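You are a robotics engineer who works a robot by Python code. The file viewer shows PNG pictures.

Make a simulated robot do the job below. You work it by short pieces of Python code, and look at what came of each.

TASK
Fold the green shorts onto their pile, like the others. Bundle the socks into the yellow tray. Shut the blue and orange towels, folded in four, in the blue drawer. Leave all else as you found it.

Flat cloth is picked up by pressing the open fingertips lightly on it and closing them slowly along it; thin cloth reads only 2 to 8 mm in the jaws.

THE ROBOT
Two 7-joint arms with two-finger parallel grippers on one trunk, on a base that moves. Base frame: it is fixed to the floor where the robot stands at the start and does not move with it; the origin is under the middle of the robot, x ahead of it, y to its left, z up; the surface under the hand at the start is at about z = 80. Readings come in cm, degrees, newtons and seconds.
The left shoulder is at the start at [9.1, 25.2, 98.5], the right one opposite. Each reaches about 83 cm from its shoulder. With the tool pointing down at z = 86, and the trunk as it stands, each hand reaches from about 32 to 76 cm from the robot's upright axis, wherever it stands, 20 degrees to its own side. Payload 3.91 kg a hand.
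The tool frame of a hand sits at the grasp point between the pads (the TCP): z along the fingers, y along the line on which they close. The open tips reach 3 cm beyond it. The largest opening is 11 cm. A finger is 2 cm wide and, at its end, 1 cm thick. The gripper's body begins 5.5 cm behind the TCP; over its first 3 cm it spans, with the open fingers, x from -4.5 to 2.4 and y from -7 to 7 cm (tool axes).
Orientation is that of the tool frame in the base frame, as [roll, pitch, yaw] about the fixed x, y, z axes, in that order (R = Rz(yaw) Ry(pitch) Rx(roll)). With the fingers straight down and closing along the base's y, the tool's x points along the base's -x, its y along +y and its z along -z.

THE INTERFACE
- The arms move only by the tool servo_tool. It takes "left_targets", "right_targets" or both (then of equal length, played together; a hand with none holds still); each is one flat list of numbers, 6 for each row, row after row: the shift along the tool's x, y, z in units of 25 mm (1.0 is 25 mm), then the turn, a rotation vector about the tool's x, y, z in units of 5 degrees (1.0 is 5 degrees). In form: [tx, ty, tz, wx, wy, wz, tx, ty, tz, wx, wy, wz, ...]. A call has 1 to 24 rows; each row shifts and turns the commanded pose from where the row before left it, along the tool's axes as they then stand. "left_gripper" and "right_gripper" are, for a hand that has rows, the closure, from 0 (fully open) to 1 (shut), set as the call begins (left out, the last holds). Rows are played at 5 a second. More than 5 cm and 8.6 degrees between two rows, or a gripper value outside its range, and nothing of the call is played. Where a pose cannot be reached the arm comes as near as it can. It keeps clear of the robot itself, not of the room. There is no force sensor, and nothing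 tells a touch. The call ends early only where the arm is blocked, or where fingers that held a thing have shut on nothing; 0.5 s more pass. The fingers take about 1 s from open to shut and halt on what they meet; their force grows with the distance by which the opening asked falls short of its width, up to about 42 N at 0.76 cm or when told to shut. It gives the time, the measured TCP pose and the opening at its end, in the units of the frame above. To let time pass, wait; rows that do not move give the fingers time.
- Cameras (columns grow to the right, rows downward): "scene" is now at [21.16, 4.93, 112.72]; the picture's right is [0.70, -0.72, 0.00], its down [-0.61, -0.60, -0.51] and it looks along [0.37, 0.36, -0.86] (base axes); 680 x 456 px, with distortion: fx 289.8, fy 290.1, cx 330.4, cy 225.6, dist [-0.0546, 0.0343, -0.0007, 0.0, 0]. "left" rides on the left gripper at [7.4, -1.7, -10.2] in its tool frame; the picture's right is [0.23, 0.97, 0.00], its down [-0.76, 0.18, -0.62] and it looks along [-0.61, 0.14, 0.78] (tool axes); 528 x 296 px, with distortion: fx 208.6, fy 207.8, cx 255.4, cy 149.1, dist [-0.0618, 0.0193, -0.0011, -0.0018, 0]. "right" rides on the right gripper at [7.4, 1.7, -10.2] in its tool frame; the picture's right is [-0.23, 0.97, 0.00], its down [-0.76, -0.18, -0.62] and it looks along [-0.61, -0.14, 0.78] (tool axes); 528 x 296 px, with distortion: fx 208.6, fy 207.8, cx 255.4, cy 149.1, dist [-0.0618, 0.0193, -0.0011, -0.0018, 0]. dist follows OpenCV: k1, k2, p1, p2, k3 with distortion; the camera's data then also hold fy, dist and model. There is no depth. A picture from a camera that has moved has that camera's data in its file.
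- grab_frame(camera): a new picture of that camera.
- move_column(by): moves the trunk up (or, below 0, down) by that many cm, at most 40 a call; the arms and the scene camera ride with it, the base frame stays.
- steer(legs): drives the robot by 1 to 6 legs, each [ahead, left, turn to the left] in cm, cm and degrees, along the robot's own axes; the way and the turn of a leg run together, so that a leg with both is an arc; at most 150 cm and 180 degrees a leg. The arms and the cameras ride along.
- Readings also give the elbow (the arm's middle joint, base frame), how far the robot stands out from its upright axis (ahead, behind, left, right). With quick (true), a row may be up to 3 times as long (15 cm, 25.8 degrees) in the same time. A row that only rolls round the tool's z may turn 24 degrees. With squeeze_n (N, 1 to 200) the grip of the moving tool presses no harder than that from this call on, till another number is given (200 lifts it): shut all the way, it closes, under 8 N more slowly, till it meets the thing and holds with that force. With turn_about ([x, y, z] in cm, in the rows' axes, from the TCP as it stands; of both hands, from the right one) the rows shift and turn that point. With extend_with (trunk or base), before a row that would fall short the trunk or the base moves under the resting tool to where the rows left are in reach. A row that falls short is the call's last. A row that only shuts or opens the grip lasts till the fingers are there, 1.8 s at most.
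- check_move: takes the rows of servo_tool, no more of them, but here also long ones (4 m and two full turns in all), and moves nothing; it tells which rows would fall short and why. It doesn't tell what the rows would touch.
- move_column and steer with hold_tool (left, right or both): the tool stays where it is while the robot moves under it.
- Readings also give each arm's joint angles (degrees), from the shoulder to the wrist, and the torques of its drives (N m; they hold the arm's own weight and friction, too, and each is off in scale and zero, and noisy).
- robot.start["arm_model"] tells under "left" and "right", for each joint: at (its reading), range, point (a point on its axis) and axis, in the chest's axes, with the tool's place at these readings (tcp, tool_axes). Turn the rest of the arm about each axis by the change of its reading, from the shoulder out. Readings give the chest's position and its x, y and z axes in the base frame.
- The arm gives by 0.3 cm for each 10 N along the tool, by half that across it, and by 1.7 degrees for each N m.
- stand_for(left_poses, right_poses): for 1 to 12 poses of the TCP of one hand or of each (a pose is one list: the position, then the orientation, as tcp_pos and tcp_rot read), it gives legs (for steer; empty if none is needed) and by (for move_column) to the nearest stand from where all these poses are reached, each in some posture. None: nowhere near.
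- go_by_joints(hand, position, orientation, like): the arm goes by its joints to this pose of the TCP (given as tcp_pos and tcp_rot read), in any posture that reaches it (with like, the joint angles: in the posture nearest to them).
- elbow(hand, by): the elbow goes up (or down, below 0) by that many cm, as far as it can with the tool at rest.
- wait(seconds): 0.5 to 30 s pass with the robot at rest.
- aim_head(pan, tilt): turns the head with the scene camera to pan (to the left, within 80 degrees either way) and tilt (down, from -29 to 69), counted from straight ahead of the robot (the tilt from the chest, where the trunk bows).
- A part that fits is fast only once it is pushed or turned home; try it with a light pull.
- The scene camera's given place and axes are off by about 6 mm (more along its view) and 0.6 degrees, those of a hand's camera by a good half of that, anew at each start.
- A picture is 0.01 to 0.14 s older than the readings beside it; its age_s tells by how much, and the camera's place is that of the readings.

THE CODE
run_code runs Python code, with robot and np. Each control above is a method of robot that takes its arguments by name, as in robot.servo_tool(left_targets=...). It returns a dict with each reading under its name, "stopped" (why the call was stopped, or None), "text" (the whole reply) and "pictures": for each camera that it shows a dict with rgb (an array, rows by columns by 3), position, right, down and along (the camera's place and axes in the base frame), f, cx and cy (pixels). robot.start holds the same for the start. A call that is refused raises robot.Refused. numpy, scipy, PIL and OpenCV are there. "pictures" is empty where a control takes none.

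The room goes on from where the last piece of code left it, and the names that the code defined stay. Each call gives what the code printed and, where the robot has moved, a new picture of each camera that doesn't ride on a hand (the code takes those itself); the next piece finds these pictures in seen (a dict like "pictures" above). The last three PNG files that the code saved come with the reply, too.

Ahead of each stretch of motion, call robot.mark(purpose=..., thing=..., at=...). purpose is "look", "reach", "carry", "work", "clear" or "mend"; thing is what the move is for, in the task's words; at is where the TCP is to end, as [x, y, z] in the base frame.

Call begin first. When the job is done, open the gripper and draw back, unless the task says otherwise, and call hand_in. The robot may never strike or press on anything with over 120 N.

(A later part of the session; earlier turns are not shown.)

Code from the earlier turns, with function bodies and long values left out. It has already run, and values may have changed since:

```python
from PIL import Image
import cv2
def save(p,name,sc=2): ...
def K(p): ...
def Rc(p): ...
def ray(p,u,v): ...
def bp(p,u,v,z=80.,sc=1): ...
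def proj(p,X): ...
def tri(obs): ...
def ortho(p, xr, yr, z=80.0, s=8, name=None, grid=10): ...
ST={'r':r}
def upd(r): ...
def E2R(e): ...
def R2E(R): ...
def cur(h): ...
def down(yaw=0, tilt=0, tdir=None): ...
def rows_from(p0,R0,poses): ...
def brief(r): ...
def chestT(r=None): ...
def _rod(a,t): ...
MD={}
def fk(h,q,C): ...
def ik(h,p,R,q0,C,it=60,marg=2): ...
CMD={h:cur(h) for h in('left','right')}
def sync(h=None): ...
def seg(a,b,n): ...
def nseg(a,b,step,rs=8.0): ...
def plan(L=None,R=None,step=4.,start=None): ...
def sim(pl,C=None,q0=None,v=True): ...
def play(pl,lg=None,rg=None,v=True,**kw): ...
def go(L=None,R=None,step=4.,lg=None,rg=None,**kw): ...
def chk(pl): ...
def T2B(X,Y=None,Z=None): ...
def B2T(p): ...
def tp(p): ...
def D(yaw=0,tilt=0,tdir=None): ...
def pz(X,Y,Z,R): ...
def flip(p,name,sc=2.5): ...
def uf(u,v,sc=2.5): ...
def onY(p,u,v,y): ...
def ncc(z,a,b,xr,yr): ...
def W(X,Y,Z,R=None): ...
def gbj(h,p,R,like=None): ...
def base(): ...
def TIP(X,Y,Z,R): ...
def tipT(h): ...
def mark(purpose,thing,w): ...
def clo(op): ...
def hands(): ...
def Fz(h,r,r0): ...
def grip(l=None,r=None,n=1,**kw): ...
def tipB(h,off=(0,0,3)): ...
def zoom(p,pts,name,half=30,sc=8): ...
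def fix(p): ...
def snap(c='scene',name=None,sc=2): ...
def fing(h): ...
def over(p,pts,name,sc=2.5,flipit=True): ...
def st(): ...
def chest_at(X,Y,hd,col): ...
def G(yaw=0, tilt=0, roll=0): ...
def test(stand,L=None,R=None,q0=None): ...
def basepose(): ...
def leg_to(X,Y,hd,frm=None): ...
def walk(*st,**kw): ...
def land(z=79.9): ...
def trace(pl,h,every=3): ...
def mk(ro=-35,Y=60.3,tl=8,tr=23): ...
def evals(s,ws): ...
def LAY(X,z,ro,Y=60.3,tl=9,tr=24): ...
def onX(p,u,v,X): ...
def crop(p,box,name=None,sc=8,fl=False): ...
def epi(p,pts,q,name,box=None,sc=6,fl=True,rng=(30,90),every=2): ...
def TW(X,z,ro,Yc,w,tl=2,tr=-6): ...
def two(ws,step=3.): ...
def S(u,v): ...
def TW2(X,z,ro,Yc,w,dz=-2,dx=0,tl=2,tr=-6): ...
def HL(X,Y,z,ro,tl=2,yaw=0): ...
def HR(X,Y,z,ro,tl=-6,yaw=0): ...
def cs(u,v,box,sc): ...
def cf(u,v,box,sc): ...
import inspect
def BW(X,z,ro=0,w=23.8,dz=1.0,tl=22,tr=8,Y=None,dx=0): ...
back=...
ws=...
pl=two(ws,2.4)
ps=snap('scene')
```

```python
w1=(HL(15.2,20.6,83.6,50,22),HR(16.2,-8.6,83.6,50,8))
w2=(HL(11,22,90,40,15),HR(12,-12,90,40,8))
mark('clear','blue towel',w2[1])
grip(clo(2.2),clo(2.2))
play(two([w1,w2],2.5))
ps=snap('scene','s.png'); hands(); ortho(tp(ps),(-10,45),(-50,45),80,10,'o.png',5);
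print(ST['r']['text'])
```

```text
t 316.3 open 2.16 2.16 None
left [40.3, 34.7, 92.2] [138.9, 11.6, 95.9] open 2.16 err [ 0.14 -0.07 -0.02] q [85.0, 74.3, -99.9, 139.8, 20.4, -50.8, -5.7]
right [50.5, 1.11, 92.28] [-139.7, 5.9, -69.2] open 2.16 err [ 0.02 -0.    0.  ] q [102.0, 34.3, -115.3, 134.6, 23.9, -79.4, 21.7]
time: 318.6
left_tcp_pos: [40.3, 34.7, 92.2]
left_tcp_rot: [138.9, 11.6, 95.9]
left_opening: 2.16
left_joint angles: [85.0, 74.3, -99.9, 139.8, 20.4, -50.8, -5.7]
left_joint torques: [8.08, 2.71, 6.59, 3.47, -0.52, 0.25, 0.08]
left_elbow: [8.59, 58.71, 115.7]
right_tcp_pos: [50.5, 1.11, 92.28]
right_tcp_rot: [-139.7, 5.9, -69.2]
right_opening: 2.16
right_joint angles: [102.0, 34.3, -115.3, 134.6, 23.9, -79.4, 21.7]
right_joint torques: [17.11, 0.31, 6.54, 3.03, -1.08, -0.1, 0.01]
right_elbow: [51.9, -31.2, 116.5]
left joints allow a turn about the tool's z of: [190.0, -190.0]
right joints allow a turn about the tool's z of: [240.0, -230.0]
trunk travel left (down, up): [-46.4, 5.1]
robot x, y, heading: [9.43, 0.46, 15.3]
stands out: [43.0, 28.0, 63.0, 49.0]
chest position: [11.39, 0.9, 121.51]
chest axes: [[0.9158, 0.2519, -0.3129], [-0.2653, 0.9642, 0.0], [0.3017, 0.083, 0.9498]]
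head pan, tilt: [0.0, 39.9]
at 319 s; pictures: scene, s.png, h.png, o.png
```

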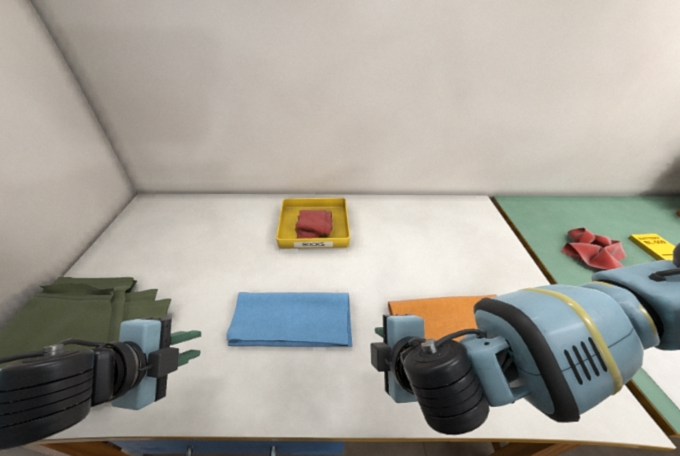

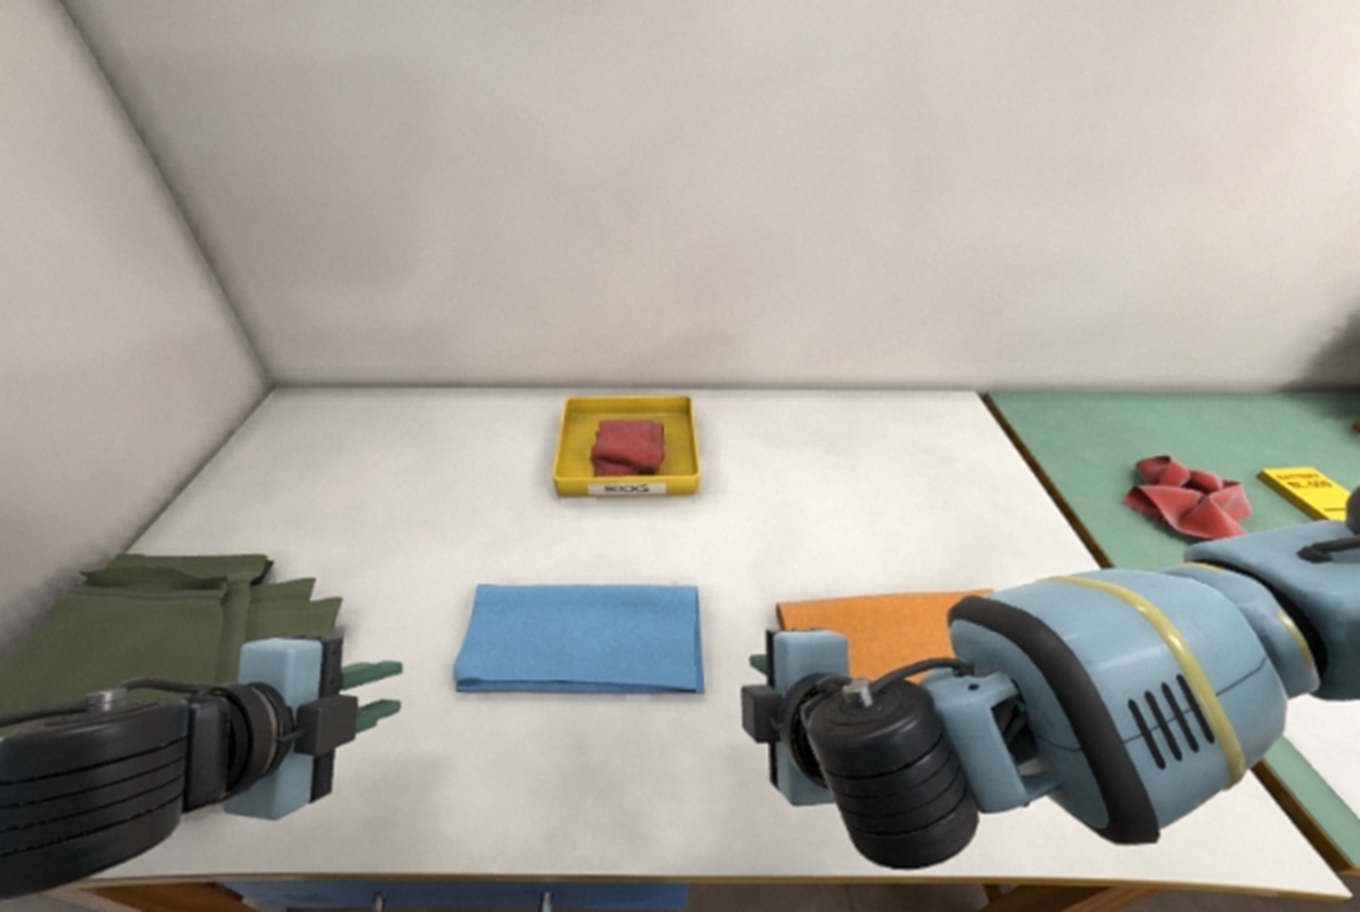

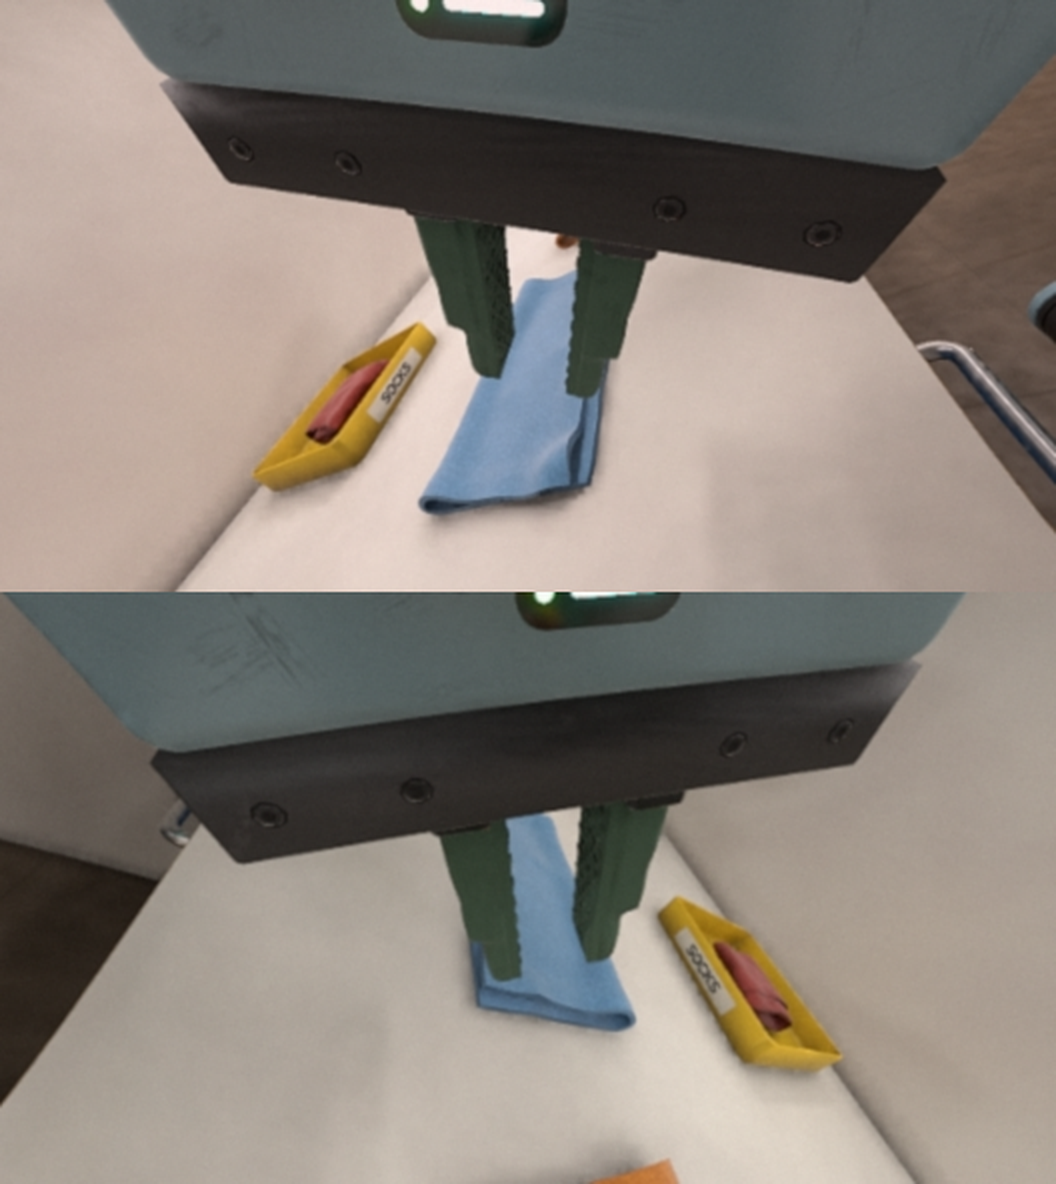

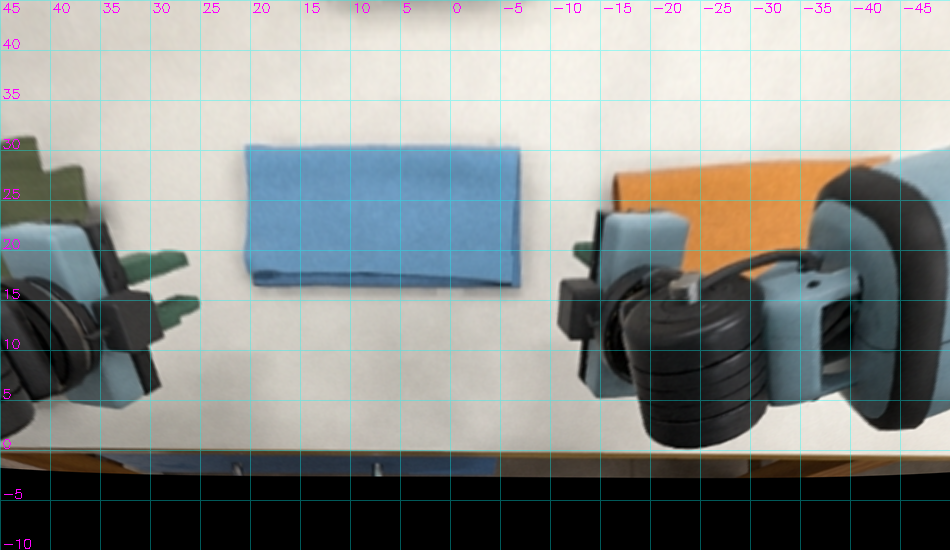

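```python
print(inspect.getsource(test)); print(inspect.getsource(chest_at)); print(basepose())
Ls=[TIP(-2,14,70,G(-90,0,70)),TIP(-27,14,70,G(-90,0,70)),TIP(23.2,6.5,79.9,G(0,10,0)),TIP(-12,10,70,G(0,0,-45))]
Rs=[TIP(21.4,-30,79.9,G(4,10,0)),TIP(-12,20,70,G(0,0,45))]
for stand in [(-45,-5,0,22),(-45,-5,0,10),(-45,-5,0,4),(-42,-10,0,10)]:
    print(stand); test(stand,Ls,Rs)
for col in (22,15,10,5,0): 
    print(col,chest_at(-45,-5,0,col))
```

```text
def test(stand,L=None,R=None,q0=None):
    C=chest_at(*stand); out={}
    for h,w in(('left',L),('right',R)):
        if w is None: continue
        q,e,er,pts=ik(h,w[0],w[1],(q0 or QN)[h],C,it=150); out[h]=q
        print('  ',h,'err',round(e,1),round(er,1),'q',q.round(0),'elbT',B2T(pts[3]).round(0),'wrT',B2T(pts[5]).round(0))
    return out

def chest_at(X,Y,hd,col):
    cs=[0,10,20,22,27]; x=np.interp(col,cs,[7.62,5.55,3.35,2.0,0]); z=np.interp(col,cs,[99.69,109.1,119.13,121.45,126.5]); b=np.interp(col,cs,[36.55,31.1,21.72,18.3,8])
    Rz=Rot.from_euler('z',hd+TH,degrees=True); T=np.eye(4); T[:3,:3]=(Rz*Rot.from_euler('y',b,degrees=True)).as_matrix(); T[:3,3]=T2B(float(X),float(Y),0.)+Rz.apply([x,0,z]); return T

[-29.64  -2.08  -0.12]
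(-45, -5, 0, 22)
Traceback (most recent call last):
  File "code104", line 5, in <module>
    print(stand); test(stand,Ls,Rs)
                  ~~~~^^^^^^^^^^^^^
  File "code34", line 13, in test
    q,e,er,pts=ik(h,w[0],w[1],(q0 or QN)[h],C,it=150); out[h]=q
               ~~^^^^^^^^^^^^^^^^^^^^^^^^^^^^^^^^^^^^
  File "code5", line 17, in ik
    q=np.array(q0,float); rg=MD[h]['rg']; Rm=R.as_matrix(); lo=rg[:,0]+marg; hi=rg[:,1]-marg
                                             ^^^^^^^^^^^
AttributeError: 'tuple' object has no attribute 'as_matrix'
at 319 s; pictures: none, as the robot has not moved
```

```python
for stand in [(-45,-5,0,22),(-45,-5,0,10),(-45,-5,0,3)]:
    print(stand)
    for w in Ls: test(stand,L=w)
    for w in Rs: test(stand,R=w)
```

```text
(-45, -5, 0, 22)
   left err 0.0 0.0 q [  71.   27. -134.   96.  -31.  -88.   47.] elbT [-18.  34. 101.] wrT [-23.  14.  78.]
   left err 0.0 0.0 q [  42.   30. -134.  104.  -56. -113.   38.] elbT [-31.  35.  93.] wrT [-48.  14.  78.]
   left err 0.4 0.9 q [ 89.  -7. -74.  11.  65. -64.  19.] elbT [-10.  13. 111.] wrT [ 19.   7. 102.]
   left err 0.0 0.0 q [ 47.  53. -75.  99.  96. -34.  17.] elbT [-30.  45. 102.] wrT [-12.  26.  86.]
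   right err 0.0 0.0 q [ 85.  20. -76.  43.  68. -69.  19.] elbT [-11. -39. 109.] wrT [ 18. -30. 102.]
   right err 0.0 0.0 q [ 53.  -7. -82.  64.  54. -36.  62.] elbT [-22. -23.  94.] wrT [-12.   4.  86.]
(-45, -5, 0, 10)
   left err 0.0 0.0 q [  98.   35. -138.  126.  -28. -102.   37.] elbT [-12.  37.  95.] wrT [-23.  14.  78.]
   left err 0.0 0.0 q [  40.   45. -120.  130.  -80. -110.   12.] elbT [-35.  42.  83.] wrT [-48.  14.  78.]
   left err 0.0 0.0 q [106.  13. -72.  57.  63. -87.  41.] elbT [ -6.  25. 100.] wrT [ 19.   7. 102.]
   left err 0.0 0.0 q [ 58.  66. -65. 126.  85. -41.  40.] elbT [-29.  50.  94.] wrT [-12.  26.  86.]
   right err 0.0 0.0 q [103.  32. -69.  71.  67. -86.  31.] elbT [ -9. -46. 100.] wrT [ 18. -30. 102.]
   right err 0.0 0.0 q [ 68.  -3. -78.  92.  42. -57.  82.] elbT [-17. -26.  82.] wrT [-12.   4.  86.]
(-45, -5, 0, 3)
   left err 0.0 0.0 q [ 109.   36. -139.  139.  -25. -108.   34.] elbT [-10.  38.  92.] wrT [-23.  14.  78.]
   left err 0.0 0.0 q [  38.   47. -120.  141.  -90. -110.    0.] elbT [-37.  43.  77.] wrT [-48.  14.  78.]
   left err 0.0 0.0 q [114.  15. -68.  64.  65. -95.  44.] elbT [-4. 26. 96.] wrT [ 19.   7. 102.]
   left err 0.0 0.0 q [ 64.  72. -59. 136.  86. -46.  48.] elbT [-29.  51.  91.] wrT [-12.  26.  86.]
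   right err 0.0 0.0 q [111.  34. -66.  77.  69. -94.  33.] elbT [ -8. -47.  96.] wrT [ 18. -30. 102.]
   right err 0.0 0.0 q [ 75.  -4. -76. 101.  42. -66.  89.] elbT [-14. -25.  77.] wrT [-12.   4.  86.]
at 319 s; pictures: none, as the robot has not moved
```

```python
mark('reach','blue drawer',TIP(-4.5,19,82,G(-90,15,40)))
walk((-45.5,-5,0))
r=upd(robot.move_column(by=-7)); sync(); print(r['stopped'],tipT('left'),tipT('right'),r['stands out'],r['chest position'],r['trunk travel left (down, up)'])
ps=snap('scene','s.png'); hands();
```

```text
walk [[-15.9, -2.9, 0.1]] None -> [-45.54  -4.8   -0.2 ] tips [-4.53 18.94 89.93] [ -3.65 -14.99  89.96] open 2.16 2.16
None [-4.92 18.93 82.09] [ -3.72 -15.    83.11] [43.0, 29.0, 63.0, 50.0] [-0.49, -5.45, 113.99] [-39.4, 12.0]
at 322 s; pictures: scene, s.png, h.png
```

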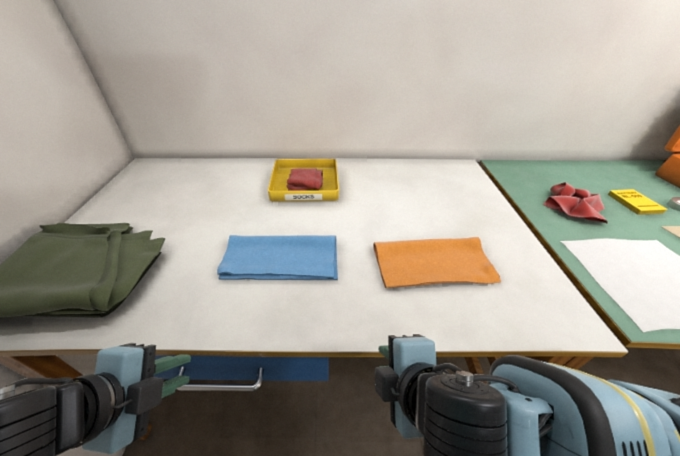

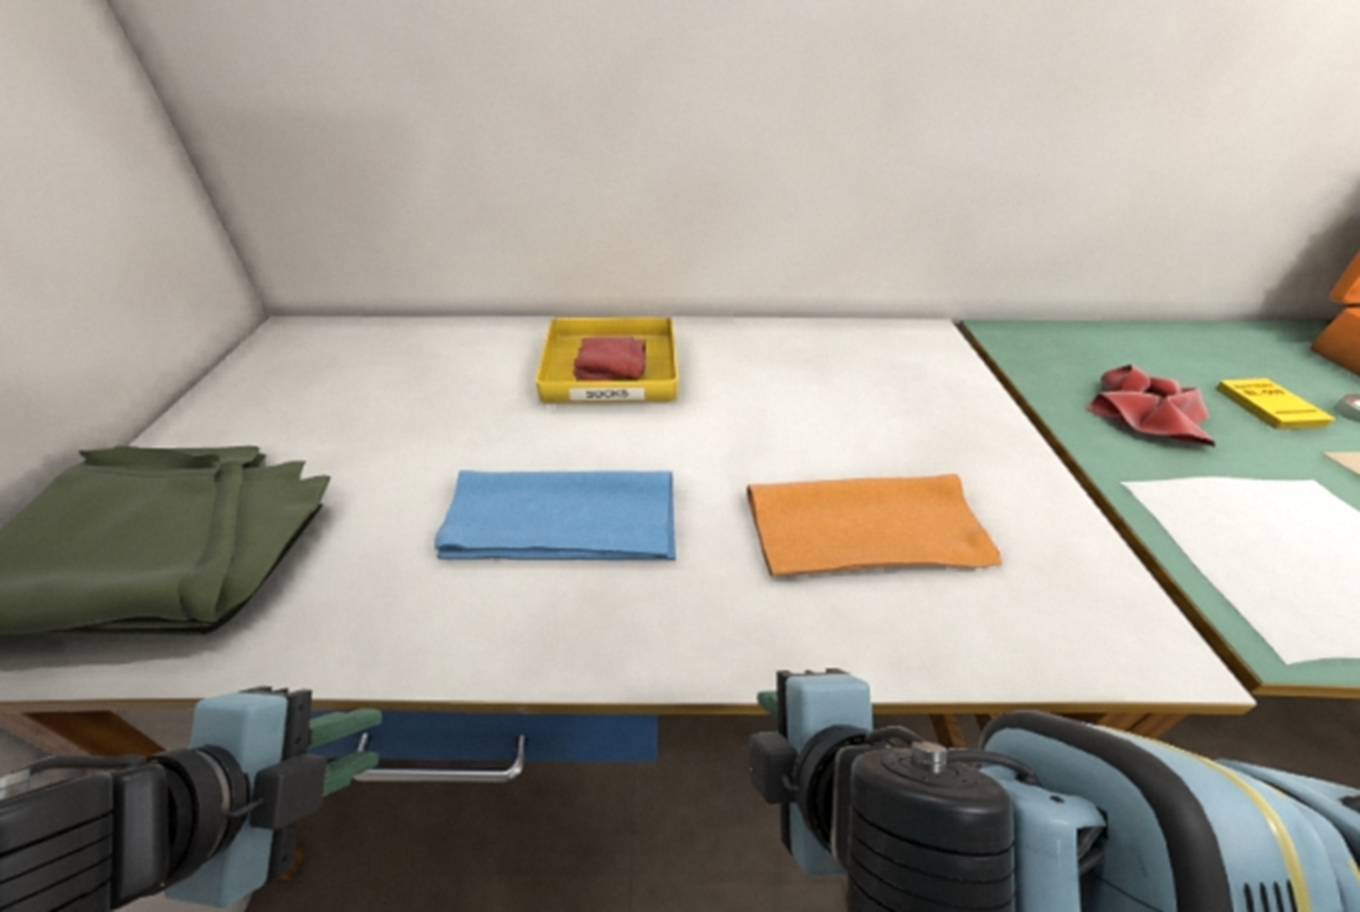

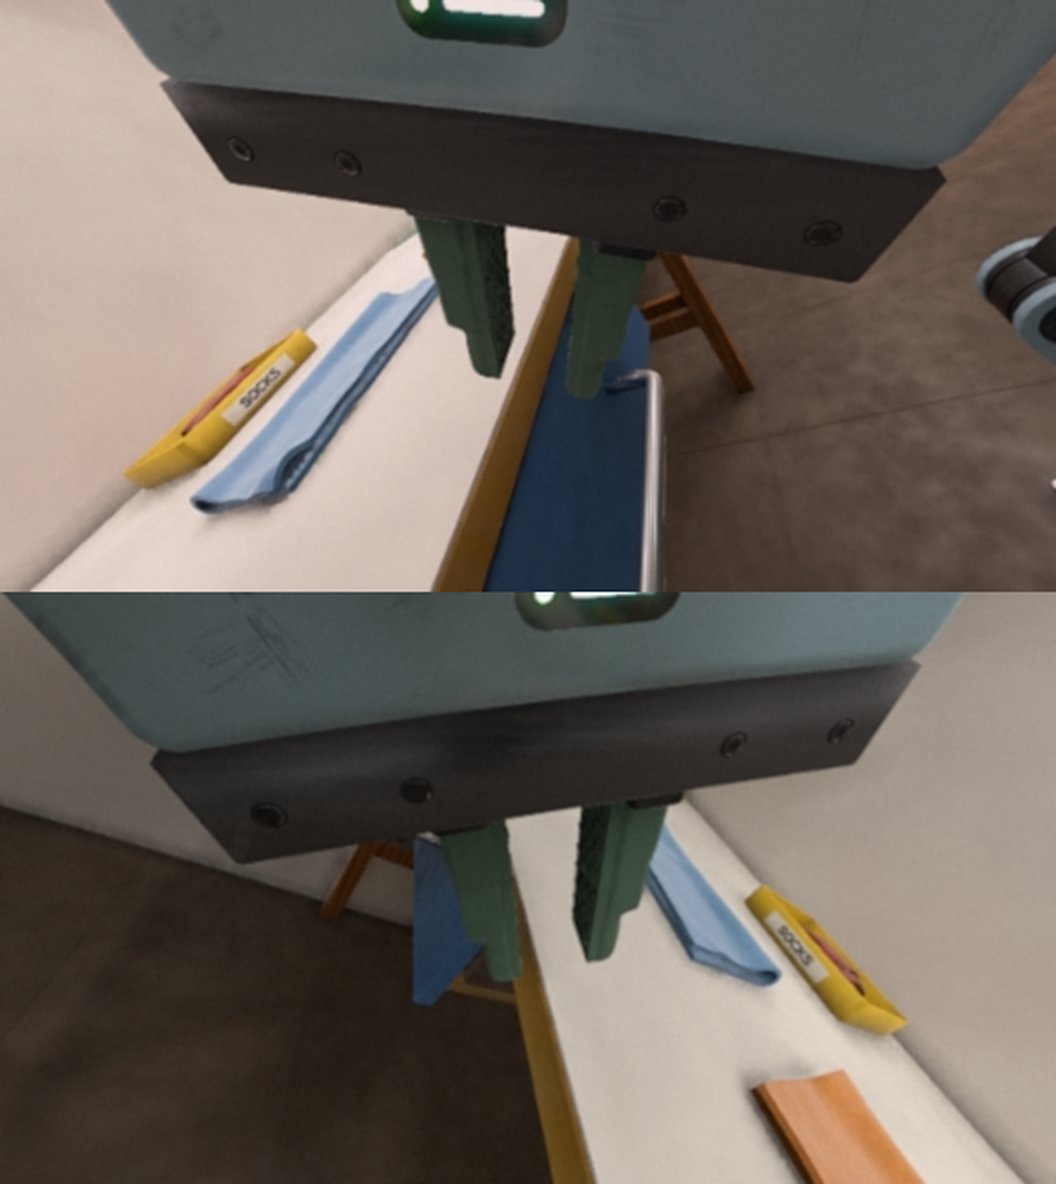

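```python
pL=snap('left'); pR=snap('right')
for nm,obs in [('bar right end',[(ps,*S(517,773)),(pL,*uf(654,379,2))]),
               ('post right at front',[(ps,*S(521,738)),(pL,*uf(610,386,2))]),
               ('front bottom right',[(ps,*S(657,762)),(pR,*uf(415,1003-592,2))])]:
    X,e=tri(obs); print(nm,B2T(X),e)
print([B2T(bp(ps,*S(u,v),71.)) for u,v in[(360,775),(440,775),(517,773)]])
print(onX(pL,*uf(652,580,2),-3.6),onX(pL,*uf(654,400,2),-3.6))
crop(ps,(150,340,350,400),'a.png',6); crop(pL,(250,130,380,296),'b.png',5,True);
```

```text
bar right end [-2.82  8.78 70.08] [array([-0. ,  1.5]), array([ 2. , -0.1])]
post right at front [ 0.36  8.81 70.61] [array([0.1, 1.5]), array([ 2. , -0.2])]
front bottom right [ 0.55 -5.03 64.59] [array([-0. ,  0.3]), array([-0.3, -0. ])]
[array([-3.11, 23.93, 71.  ]), array([-3.08, 16.1 , 71.  ]), array([-2.87,  8.62, 71.  ])]
[-3.6  21.65 70.83] [-3.6  11.59 70.99]
at 322 s; pictures: a.png, b.png
```

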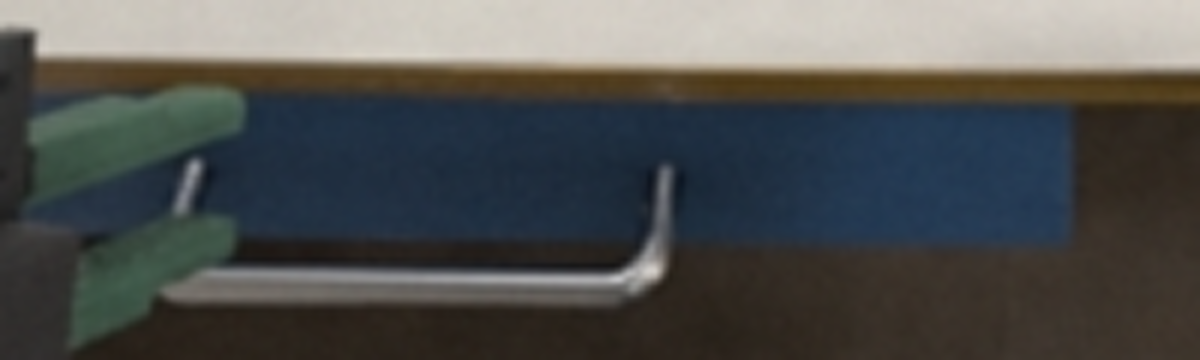

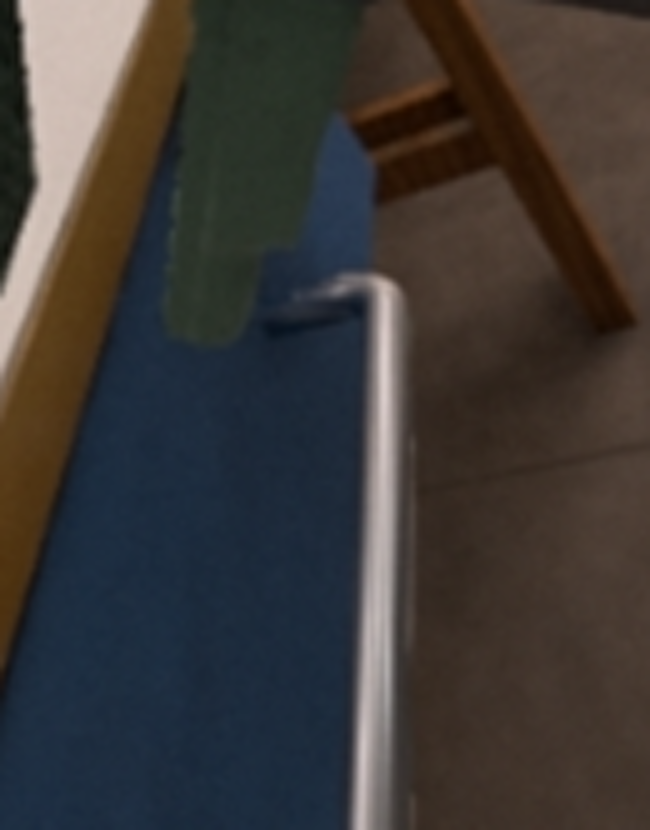

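```python
Rh=G(-90,15,70); dh=D(Rh) if False else None
def AT(X,Y,z,R,back): 
    p=T2B(float(X),float(Y),float(z)); return (p-(3-back)*R.apply([0,0,1.]),R)   # point lies 'back' cm behind the tips
bar=(-3.1,16.4,70.5)
h0=TIP(-9,19,77,G(-90,15,56)); h1=AT(*bar,Rh,-3.0); h2=AT(*bar,Rh,2.0); h3=AT(-27,16.4,70.5,Rh,2.0)
o1=TIP(5,-22,90,G(50,10,-20)); o2=TIP(19.5,-30,88,G(4,8,0))
pl=plan(L=[h0,h1],R=[o1,o2],step=3.5); chk(pl); trace(pl,'left',3); trace(pl,'right',3)
p2=plan(L=[h0,h1,h2,h3],step=3.5); chk(p2); trace(p2,'left',3)
print(MD['left']['rg'])
```

```text
every row is in reach
0 1.0 [ 54.  76. -64. 142.  16. -51. -13.] elb [-33.  52. 104.] wr [-19.  25.  97.]
3 0.5 [ 48.  76. -74. 142. -17. -50.   3.] elb [-34.  52. 103.] wr [-24.  25.  92.]
6 0.0 [ 40.  72. -76. 138. -38. -52.  12.] elb [-35.  51. 101.] wr [-27.  24.  87.]
9 0.0 [ 38.  67. -76. 130. -50. -52.  17.] elb [-35.  49.  98.] wr [-26.  24.  83.]
12 0.0 [ 36.  61. -76. 121. -61. -52.  24.] elb [-35.  48.  95.] wr [-26.  23.  79.]
0 0.0 [ 76.  37. -74. 138.  21. -98.  -3.] elb [-17. -48.  95.] wr [-16. -18. 102.]
3 0.0 [  79.   34.  -61.  129.   38. -107.    6.] elb [-15. -47.  96.] wr [ -8. -19. 107.]
6 0.0 [  82.   32.  -51.  114.   46. -112.   13.] elb [-14. -46.  98.] wr [ -0. -21. 110.]
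9 0.0 [  84.   29.  -46.   95.   48. -109.   18.] elb [-13. -45.  98.] wr [  8. -25. 110.]
12 0.0 [  89.   23.  -41.   71.   47. -104.   23.] elb [-10. -42. 100.] wr [ 16. -30. 110.]
every row is in reach
0 1.0 [ 50.  76. -65. 142.   5. -49.  -8.] elb [-34.  52. 104.] wr [-20.  25.  95.]
3 0.0 [ 34.  69. -70. 134. -43. -51.  12.] elb [-36.  50.  99.] wr [-26.  24.  86.]
6 0.0 [ 34.  57. -69. 117. -59. -47.  20.] elb [-35.  46.  93.] wr [-24.  22.  78.]
9 0.0 [ 28.  57. -71. 119. -66. -51.  22.] elb [-38.  47.  93.] wr [-28.  22.  77.]
12 0.0 [ 17.  59. -76. 123. -81. -61.  27.] elb [-42.  47.  94.] wr [-38.  22.  77.]
14 0.0 [ 10.  59. -81. 122. -90. -68.  29.] elb [-44.  47.  94.] wr [-45.  22.  77.]
[[ -66.  170.]
 [ -23.  147.]
 [-147.  147.]
 [   2.  144.]
 [-164.  164.]
 [-115.  115.]
 [-172.  172.]]
at 322 s; pictures: scene
```

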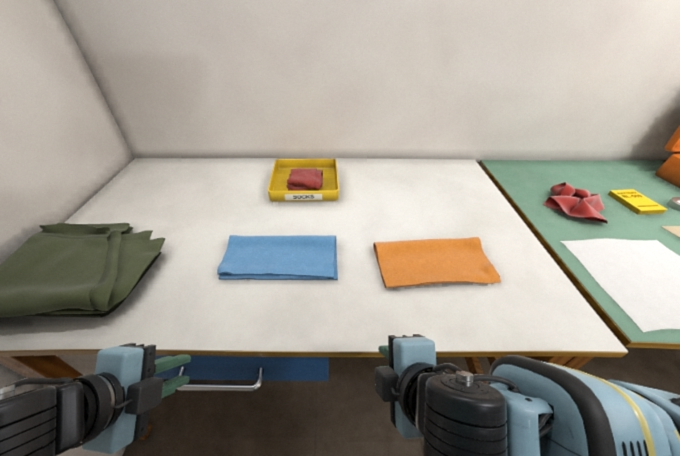

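```python
mark('reach','blue drawer',h1)
play(pl,lg=clo(4.2),rg=clo(7.5))
ps=snap('scene','s.png'); a,b=hands()
im=cv2.resize(a['rgb'],None,fx=2,fy=2,interpolation=cv2.INTER_CUBIC)
for Y in np.arange(9,24.1,2.5):
    u,v=proj(a,T2B(-3.1,float(Y),70.5)); cv2.circle(im,(int(2*u+1),int(2*v+1)),3,(255,0,255),-1)
Image.fromarray(im[::-1,::-1]).save('a.png')
```

```text
left [24.41, 25.38, 72.38] [109.5, 5.2, 91.5] open 4.16 err [ 0.01 -0.02 -0.1 ] q [26.5, 58.7, -64.0, 120.8, -61.5, -46.9, 19.9]
right [63.9, -13.4, 90.81] [179.9, 7.9, -160.6] open 7.51 err [ 0.05  0.05 -0.16] q [93.8, 27.5, -52.1, 70.6, 56.9, -99.0, 27.0]
at 325 s; pictures: scene, s.png, h.png, a.png
```

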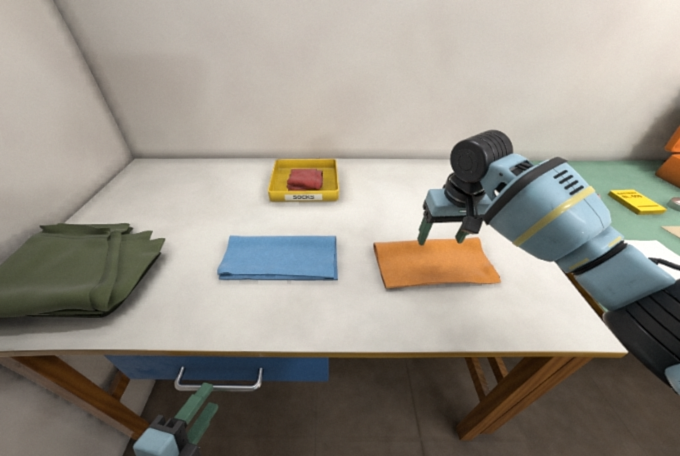

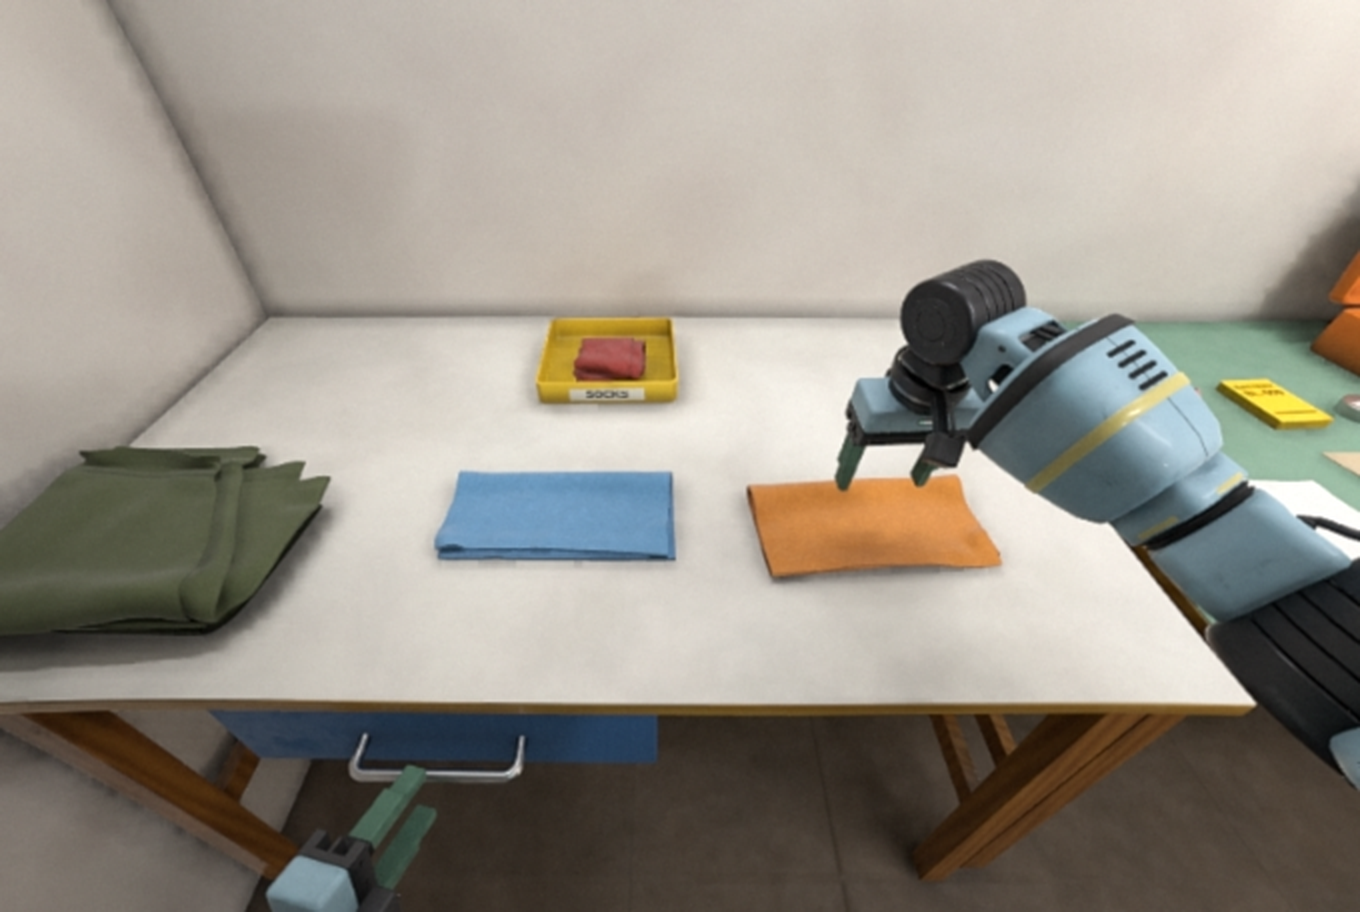

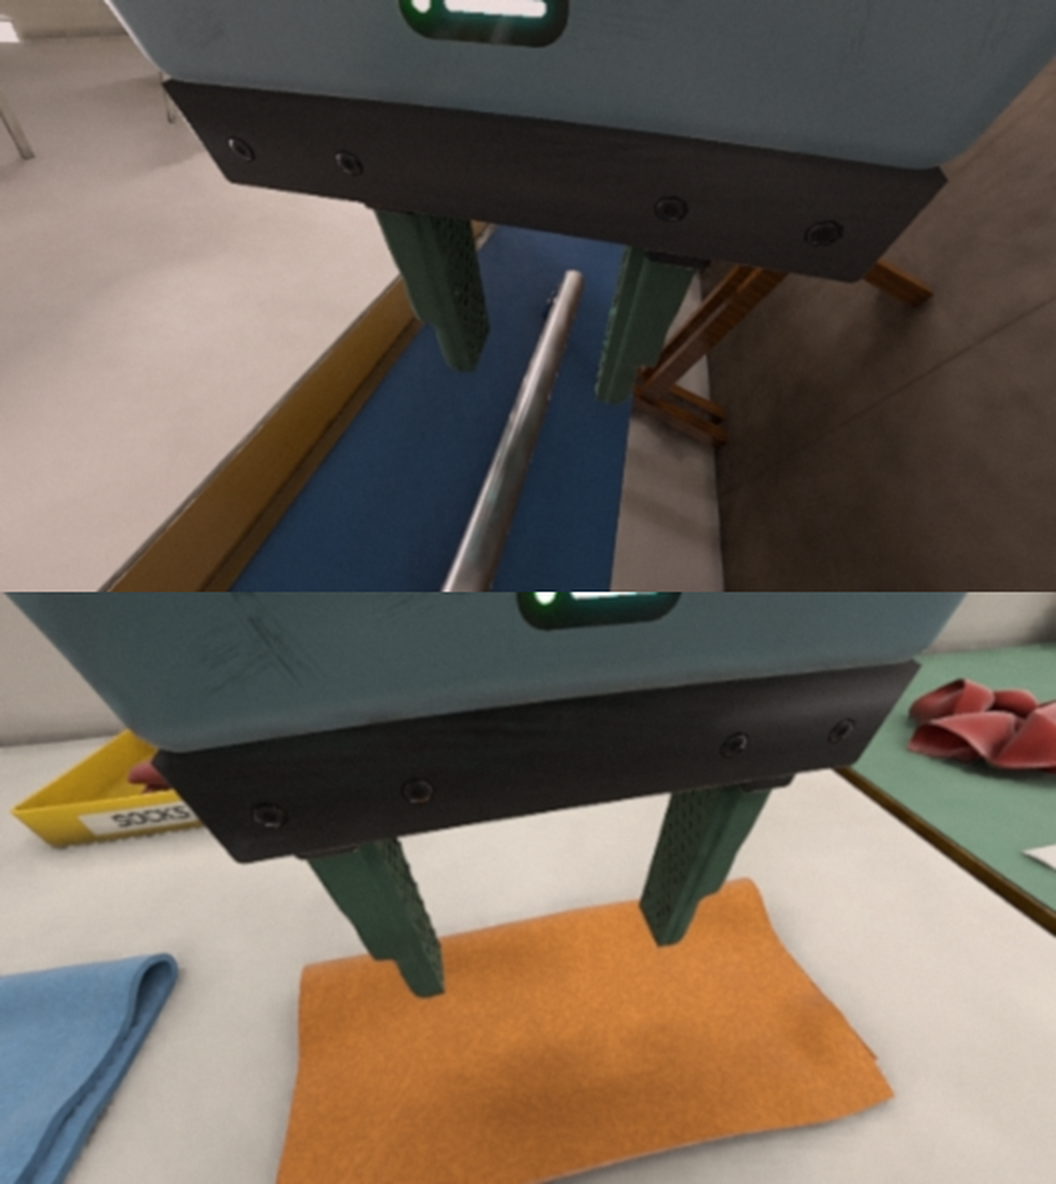

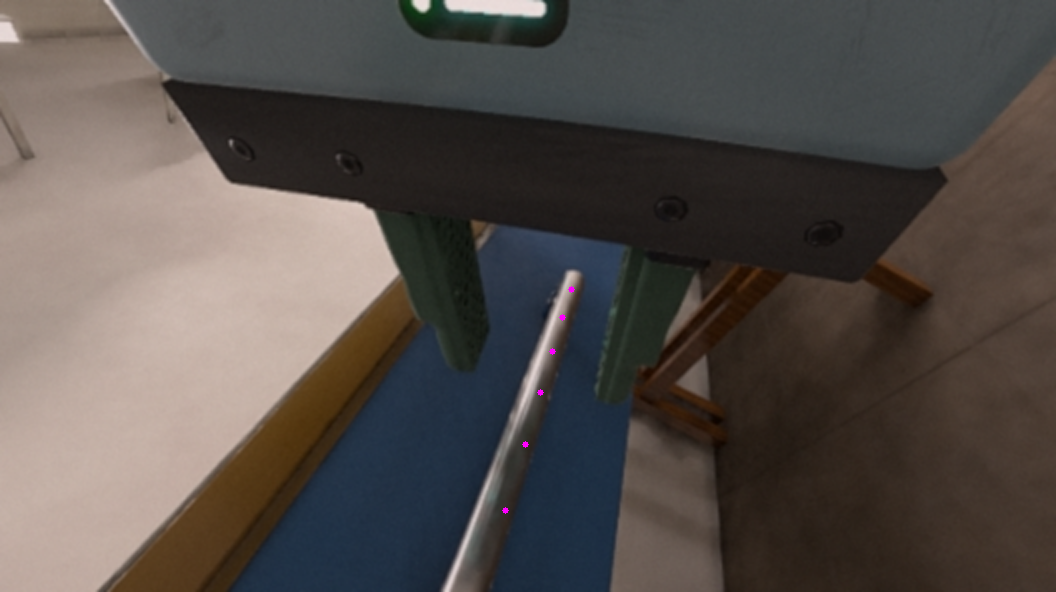

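```python
bar=(-3.4,16.4,70.85); h2=AT(*bar,Rh,2.0)
mark('reach','blue drawer',h2)
go(L=[h2],step=2); grip(l=1,squeeze_n=40)
r0=ST['r']; print(r0['left_joint torques'],tipT('left'),np.array(r0['left_tcp_pos'])-CMD['left'][0])
snap('left','a.png');
```

```text
left [28.46, 25.24, 71.14] [109.3, 5.2, 91.7] open 4.16 err [-0.37 -0.04 -0.04] q [32.2, 53.7, -64.3, 114.8, -57.3, -44.0, 17.6]
t 326.7 open 1.19 7.51 None
[7.79, 7.51, 6.23, 6.93, -0.61, -0.84, 0.45] [-1.56 15.76 69.93] [ 0.07 -0.11 -0.25]
at 327 s; pictures: scene, a.png
```

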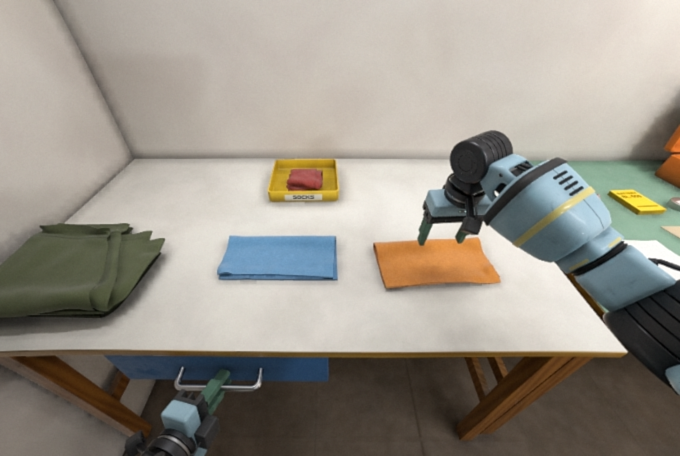

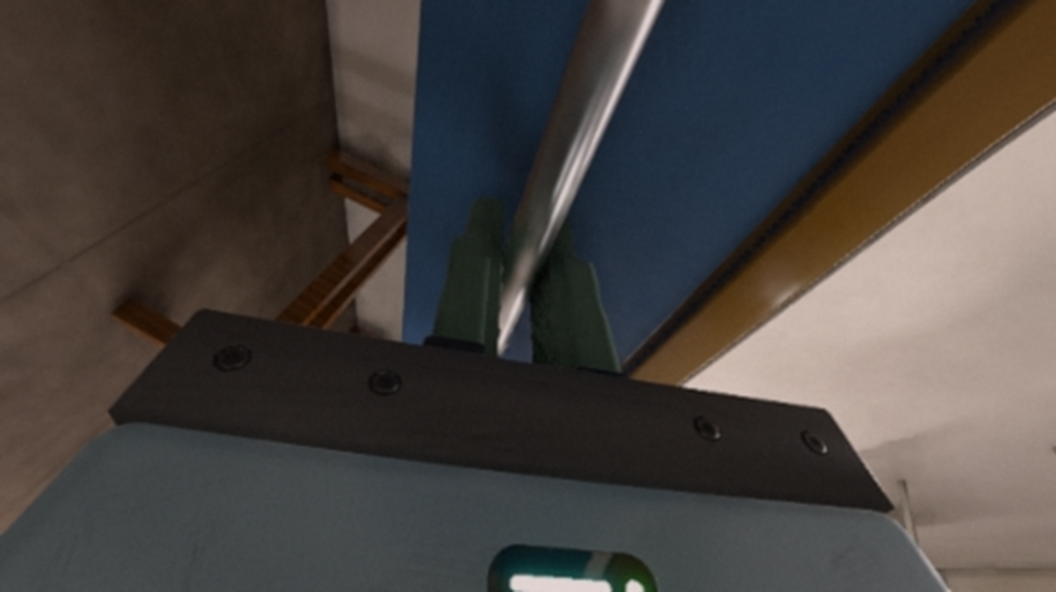

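```python
bz=70.65
h3=AT(-23.4,16.4,bz,Rh,2.0)
mark('work','blue drawer',h3)
go(L=[AT(-5.4,16.4,bz,Rh,2.0),h3],step=[1.0,2.0]); st()
ps=snap('scene','s.png'); hands();
```

```text
left [10.47, 19.98, 70.99] [108.9, 4.3, 90.8] open 1.16 err [0.91 0.04 0.01] q [9.8, 58.9, -72.7, 122.9, -85.6, -61.2, 26.3]
[('l', array([-20.69,  15.66,  70.02]), np.float64(0.01), array([31.5,  6.3, -1.8])), ('r', array([ 19.61, -29.97,  87.79]), np.float64(-0.21), array([ 0.9, -0.1,  0.4]))]
at 330 s; pictures: scene, s.png, h.png
```

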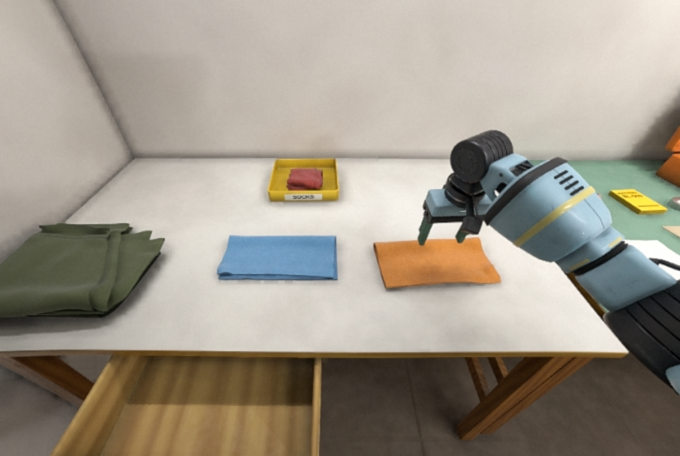

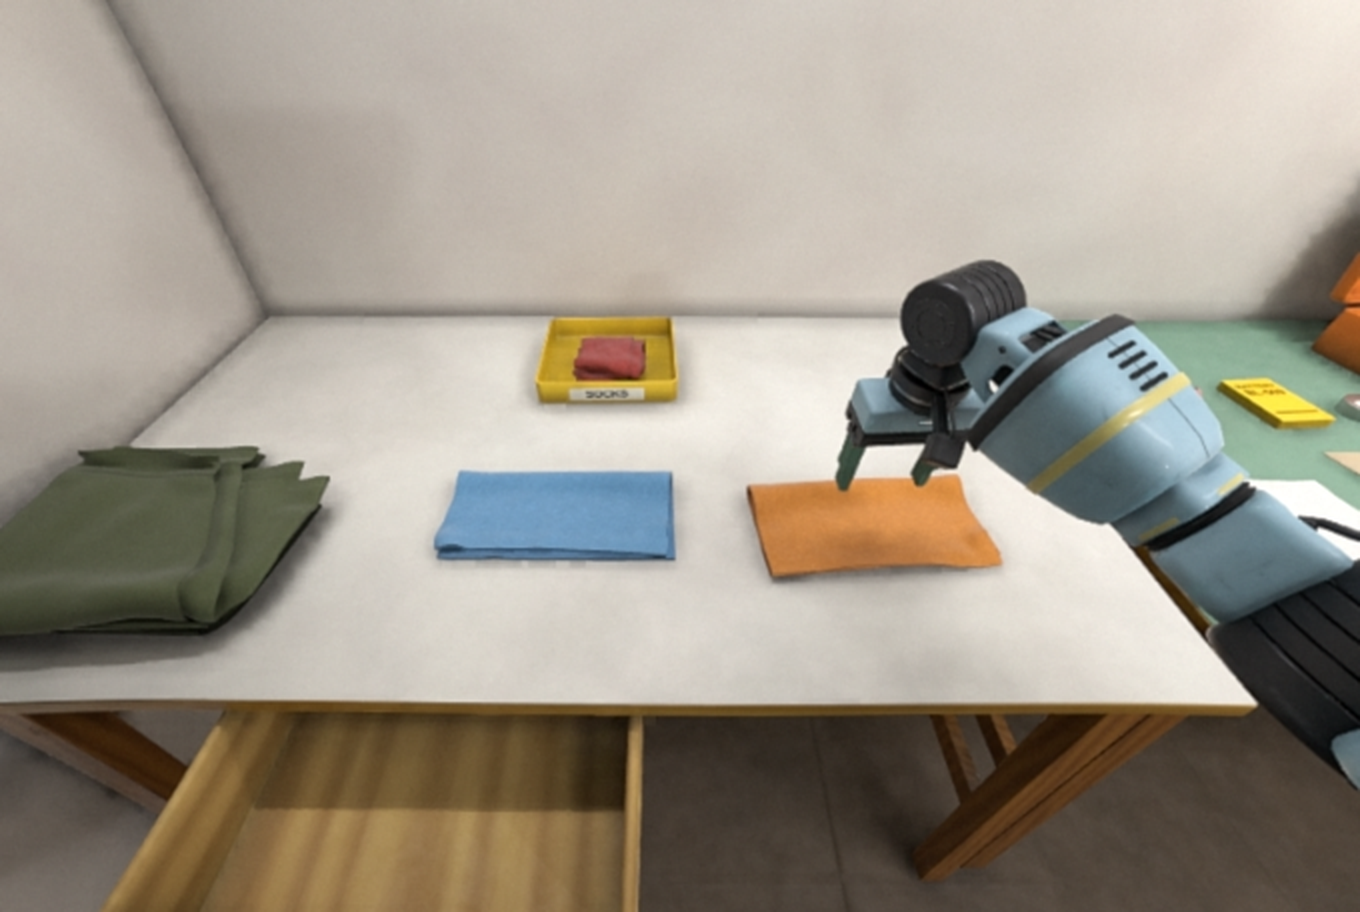

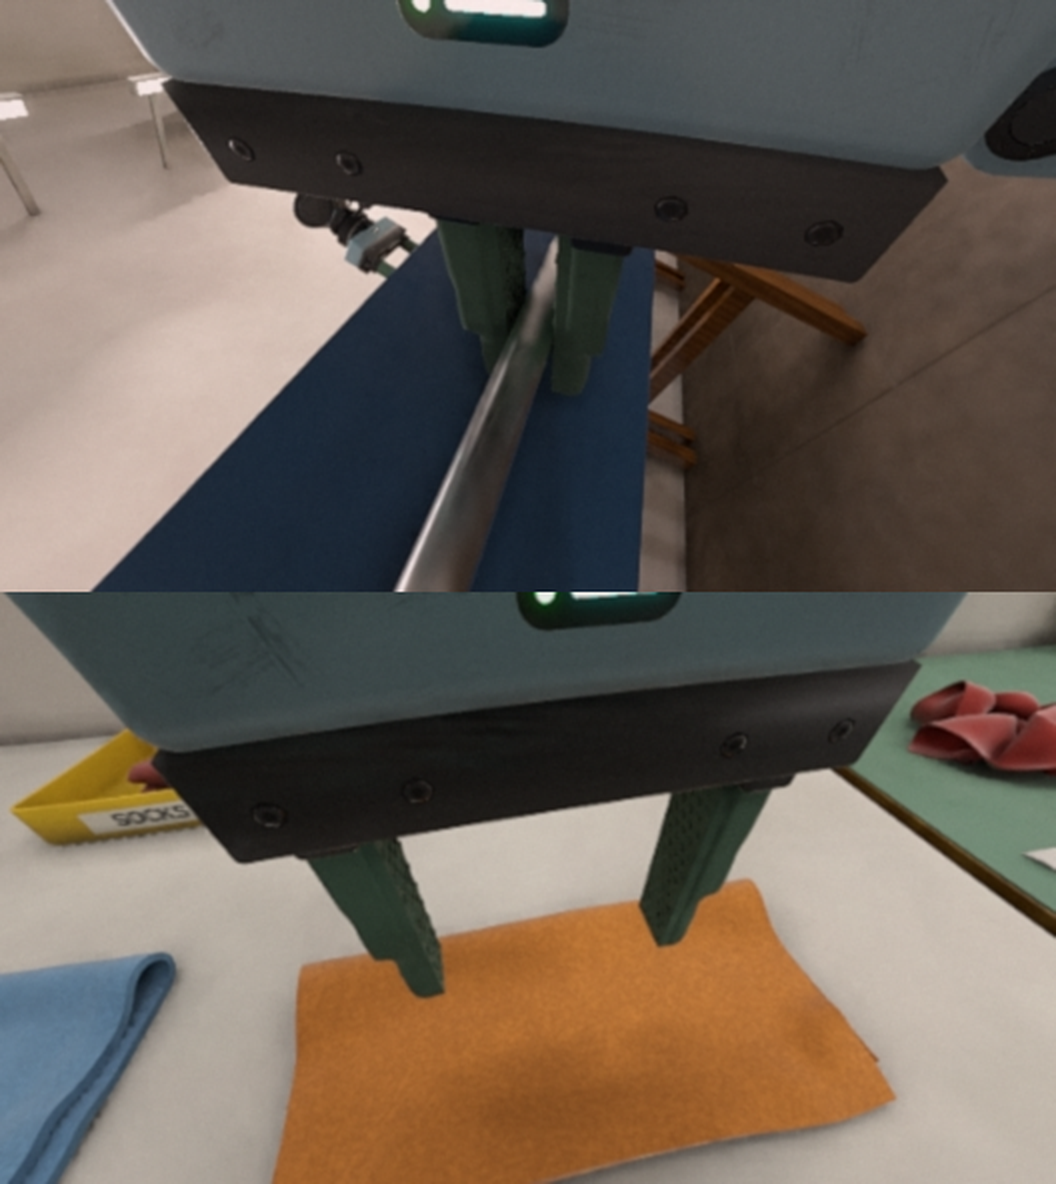

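```python
mark('work','blue drawer',AT(-31.4,16.4,bz,Rh,2.0))
x0=tipT('left')[0]
go(L=[AT(-24.6,16.4,bz,Rh,2.0)],step=0.6,v=False); st()
if x0-tipT('left')[0]>0.8:
    p2=plan(L=[AT(-31.4,16.4,bz,Rh,2.0)],step=1.2); play(p2); st()
r=upd(robot.aim_head(pan=8,tilt=55))
ps=snap('scene','s.png'); hands();
```

```text
[('l', array([-21.86,  15.67,  70.03]), np.float64(0.02), array([33.6,  6.8, -2. ])), ('r', array([ 19.63, -29.98,  87.77]), np.float64(-0.23), array([ 0.7, -0.8,  0.5]))]
left [2.8, 17.89, 71.08] [108.9, 4.2, 91.1] open 1.16 err [0.95 0.09 0.1 ] q [2.5, 58.2, -78.7, 120.3, -96.4, -69.8, 29.1]
[('l', array([-28.64,  15.72,  70.11]), np.float64(0.1), array([36.2, 12.1,  1.6])), ('r', array([ 19.61, -29.96,  87.78]), np.float64(-0.22), array([0.5, 0.2, 0.6]))]
at 333 s; pictures: scene, s.png, h.png
```

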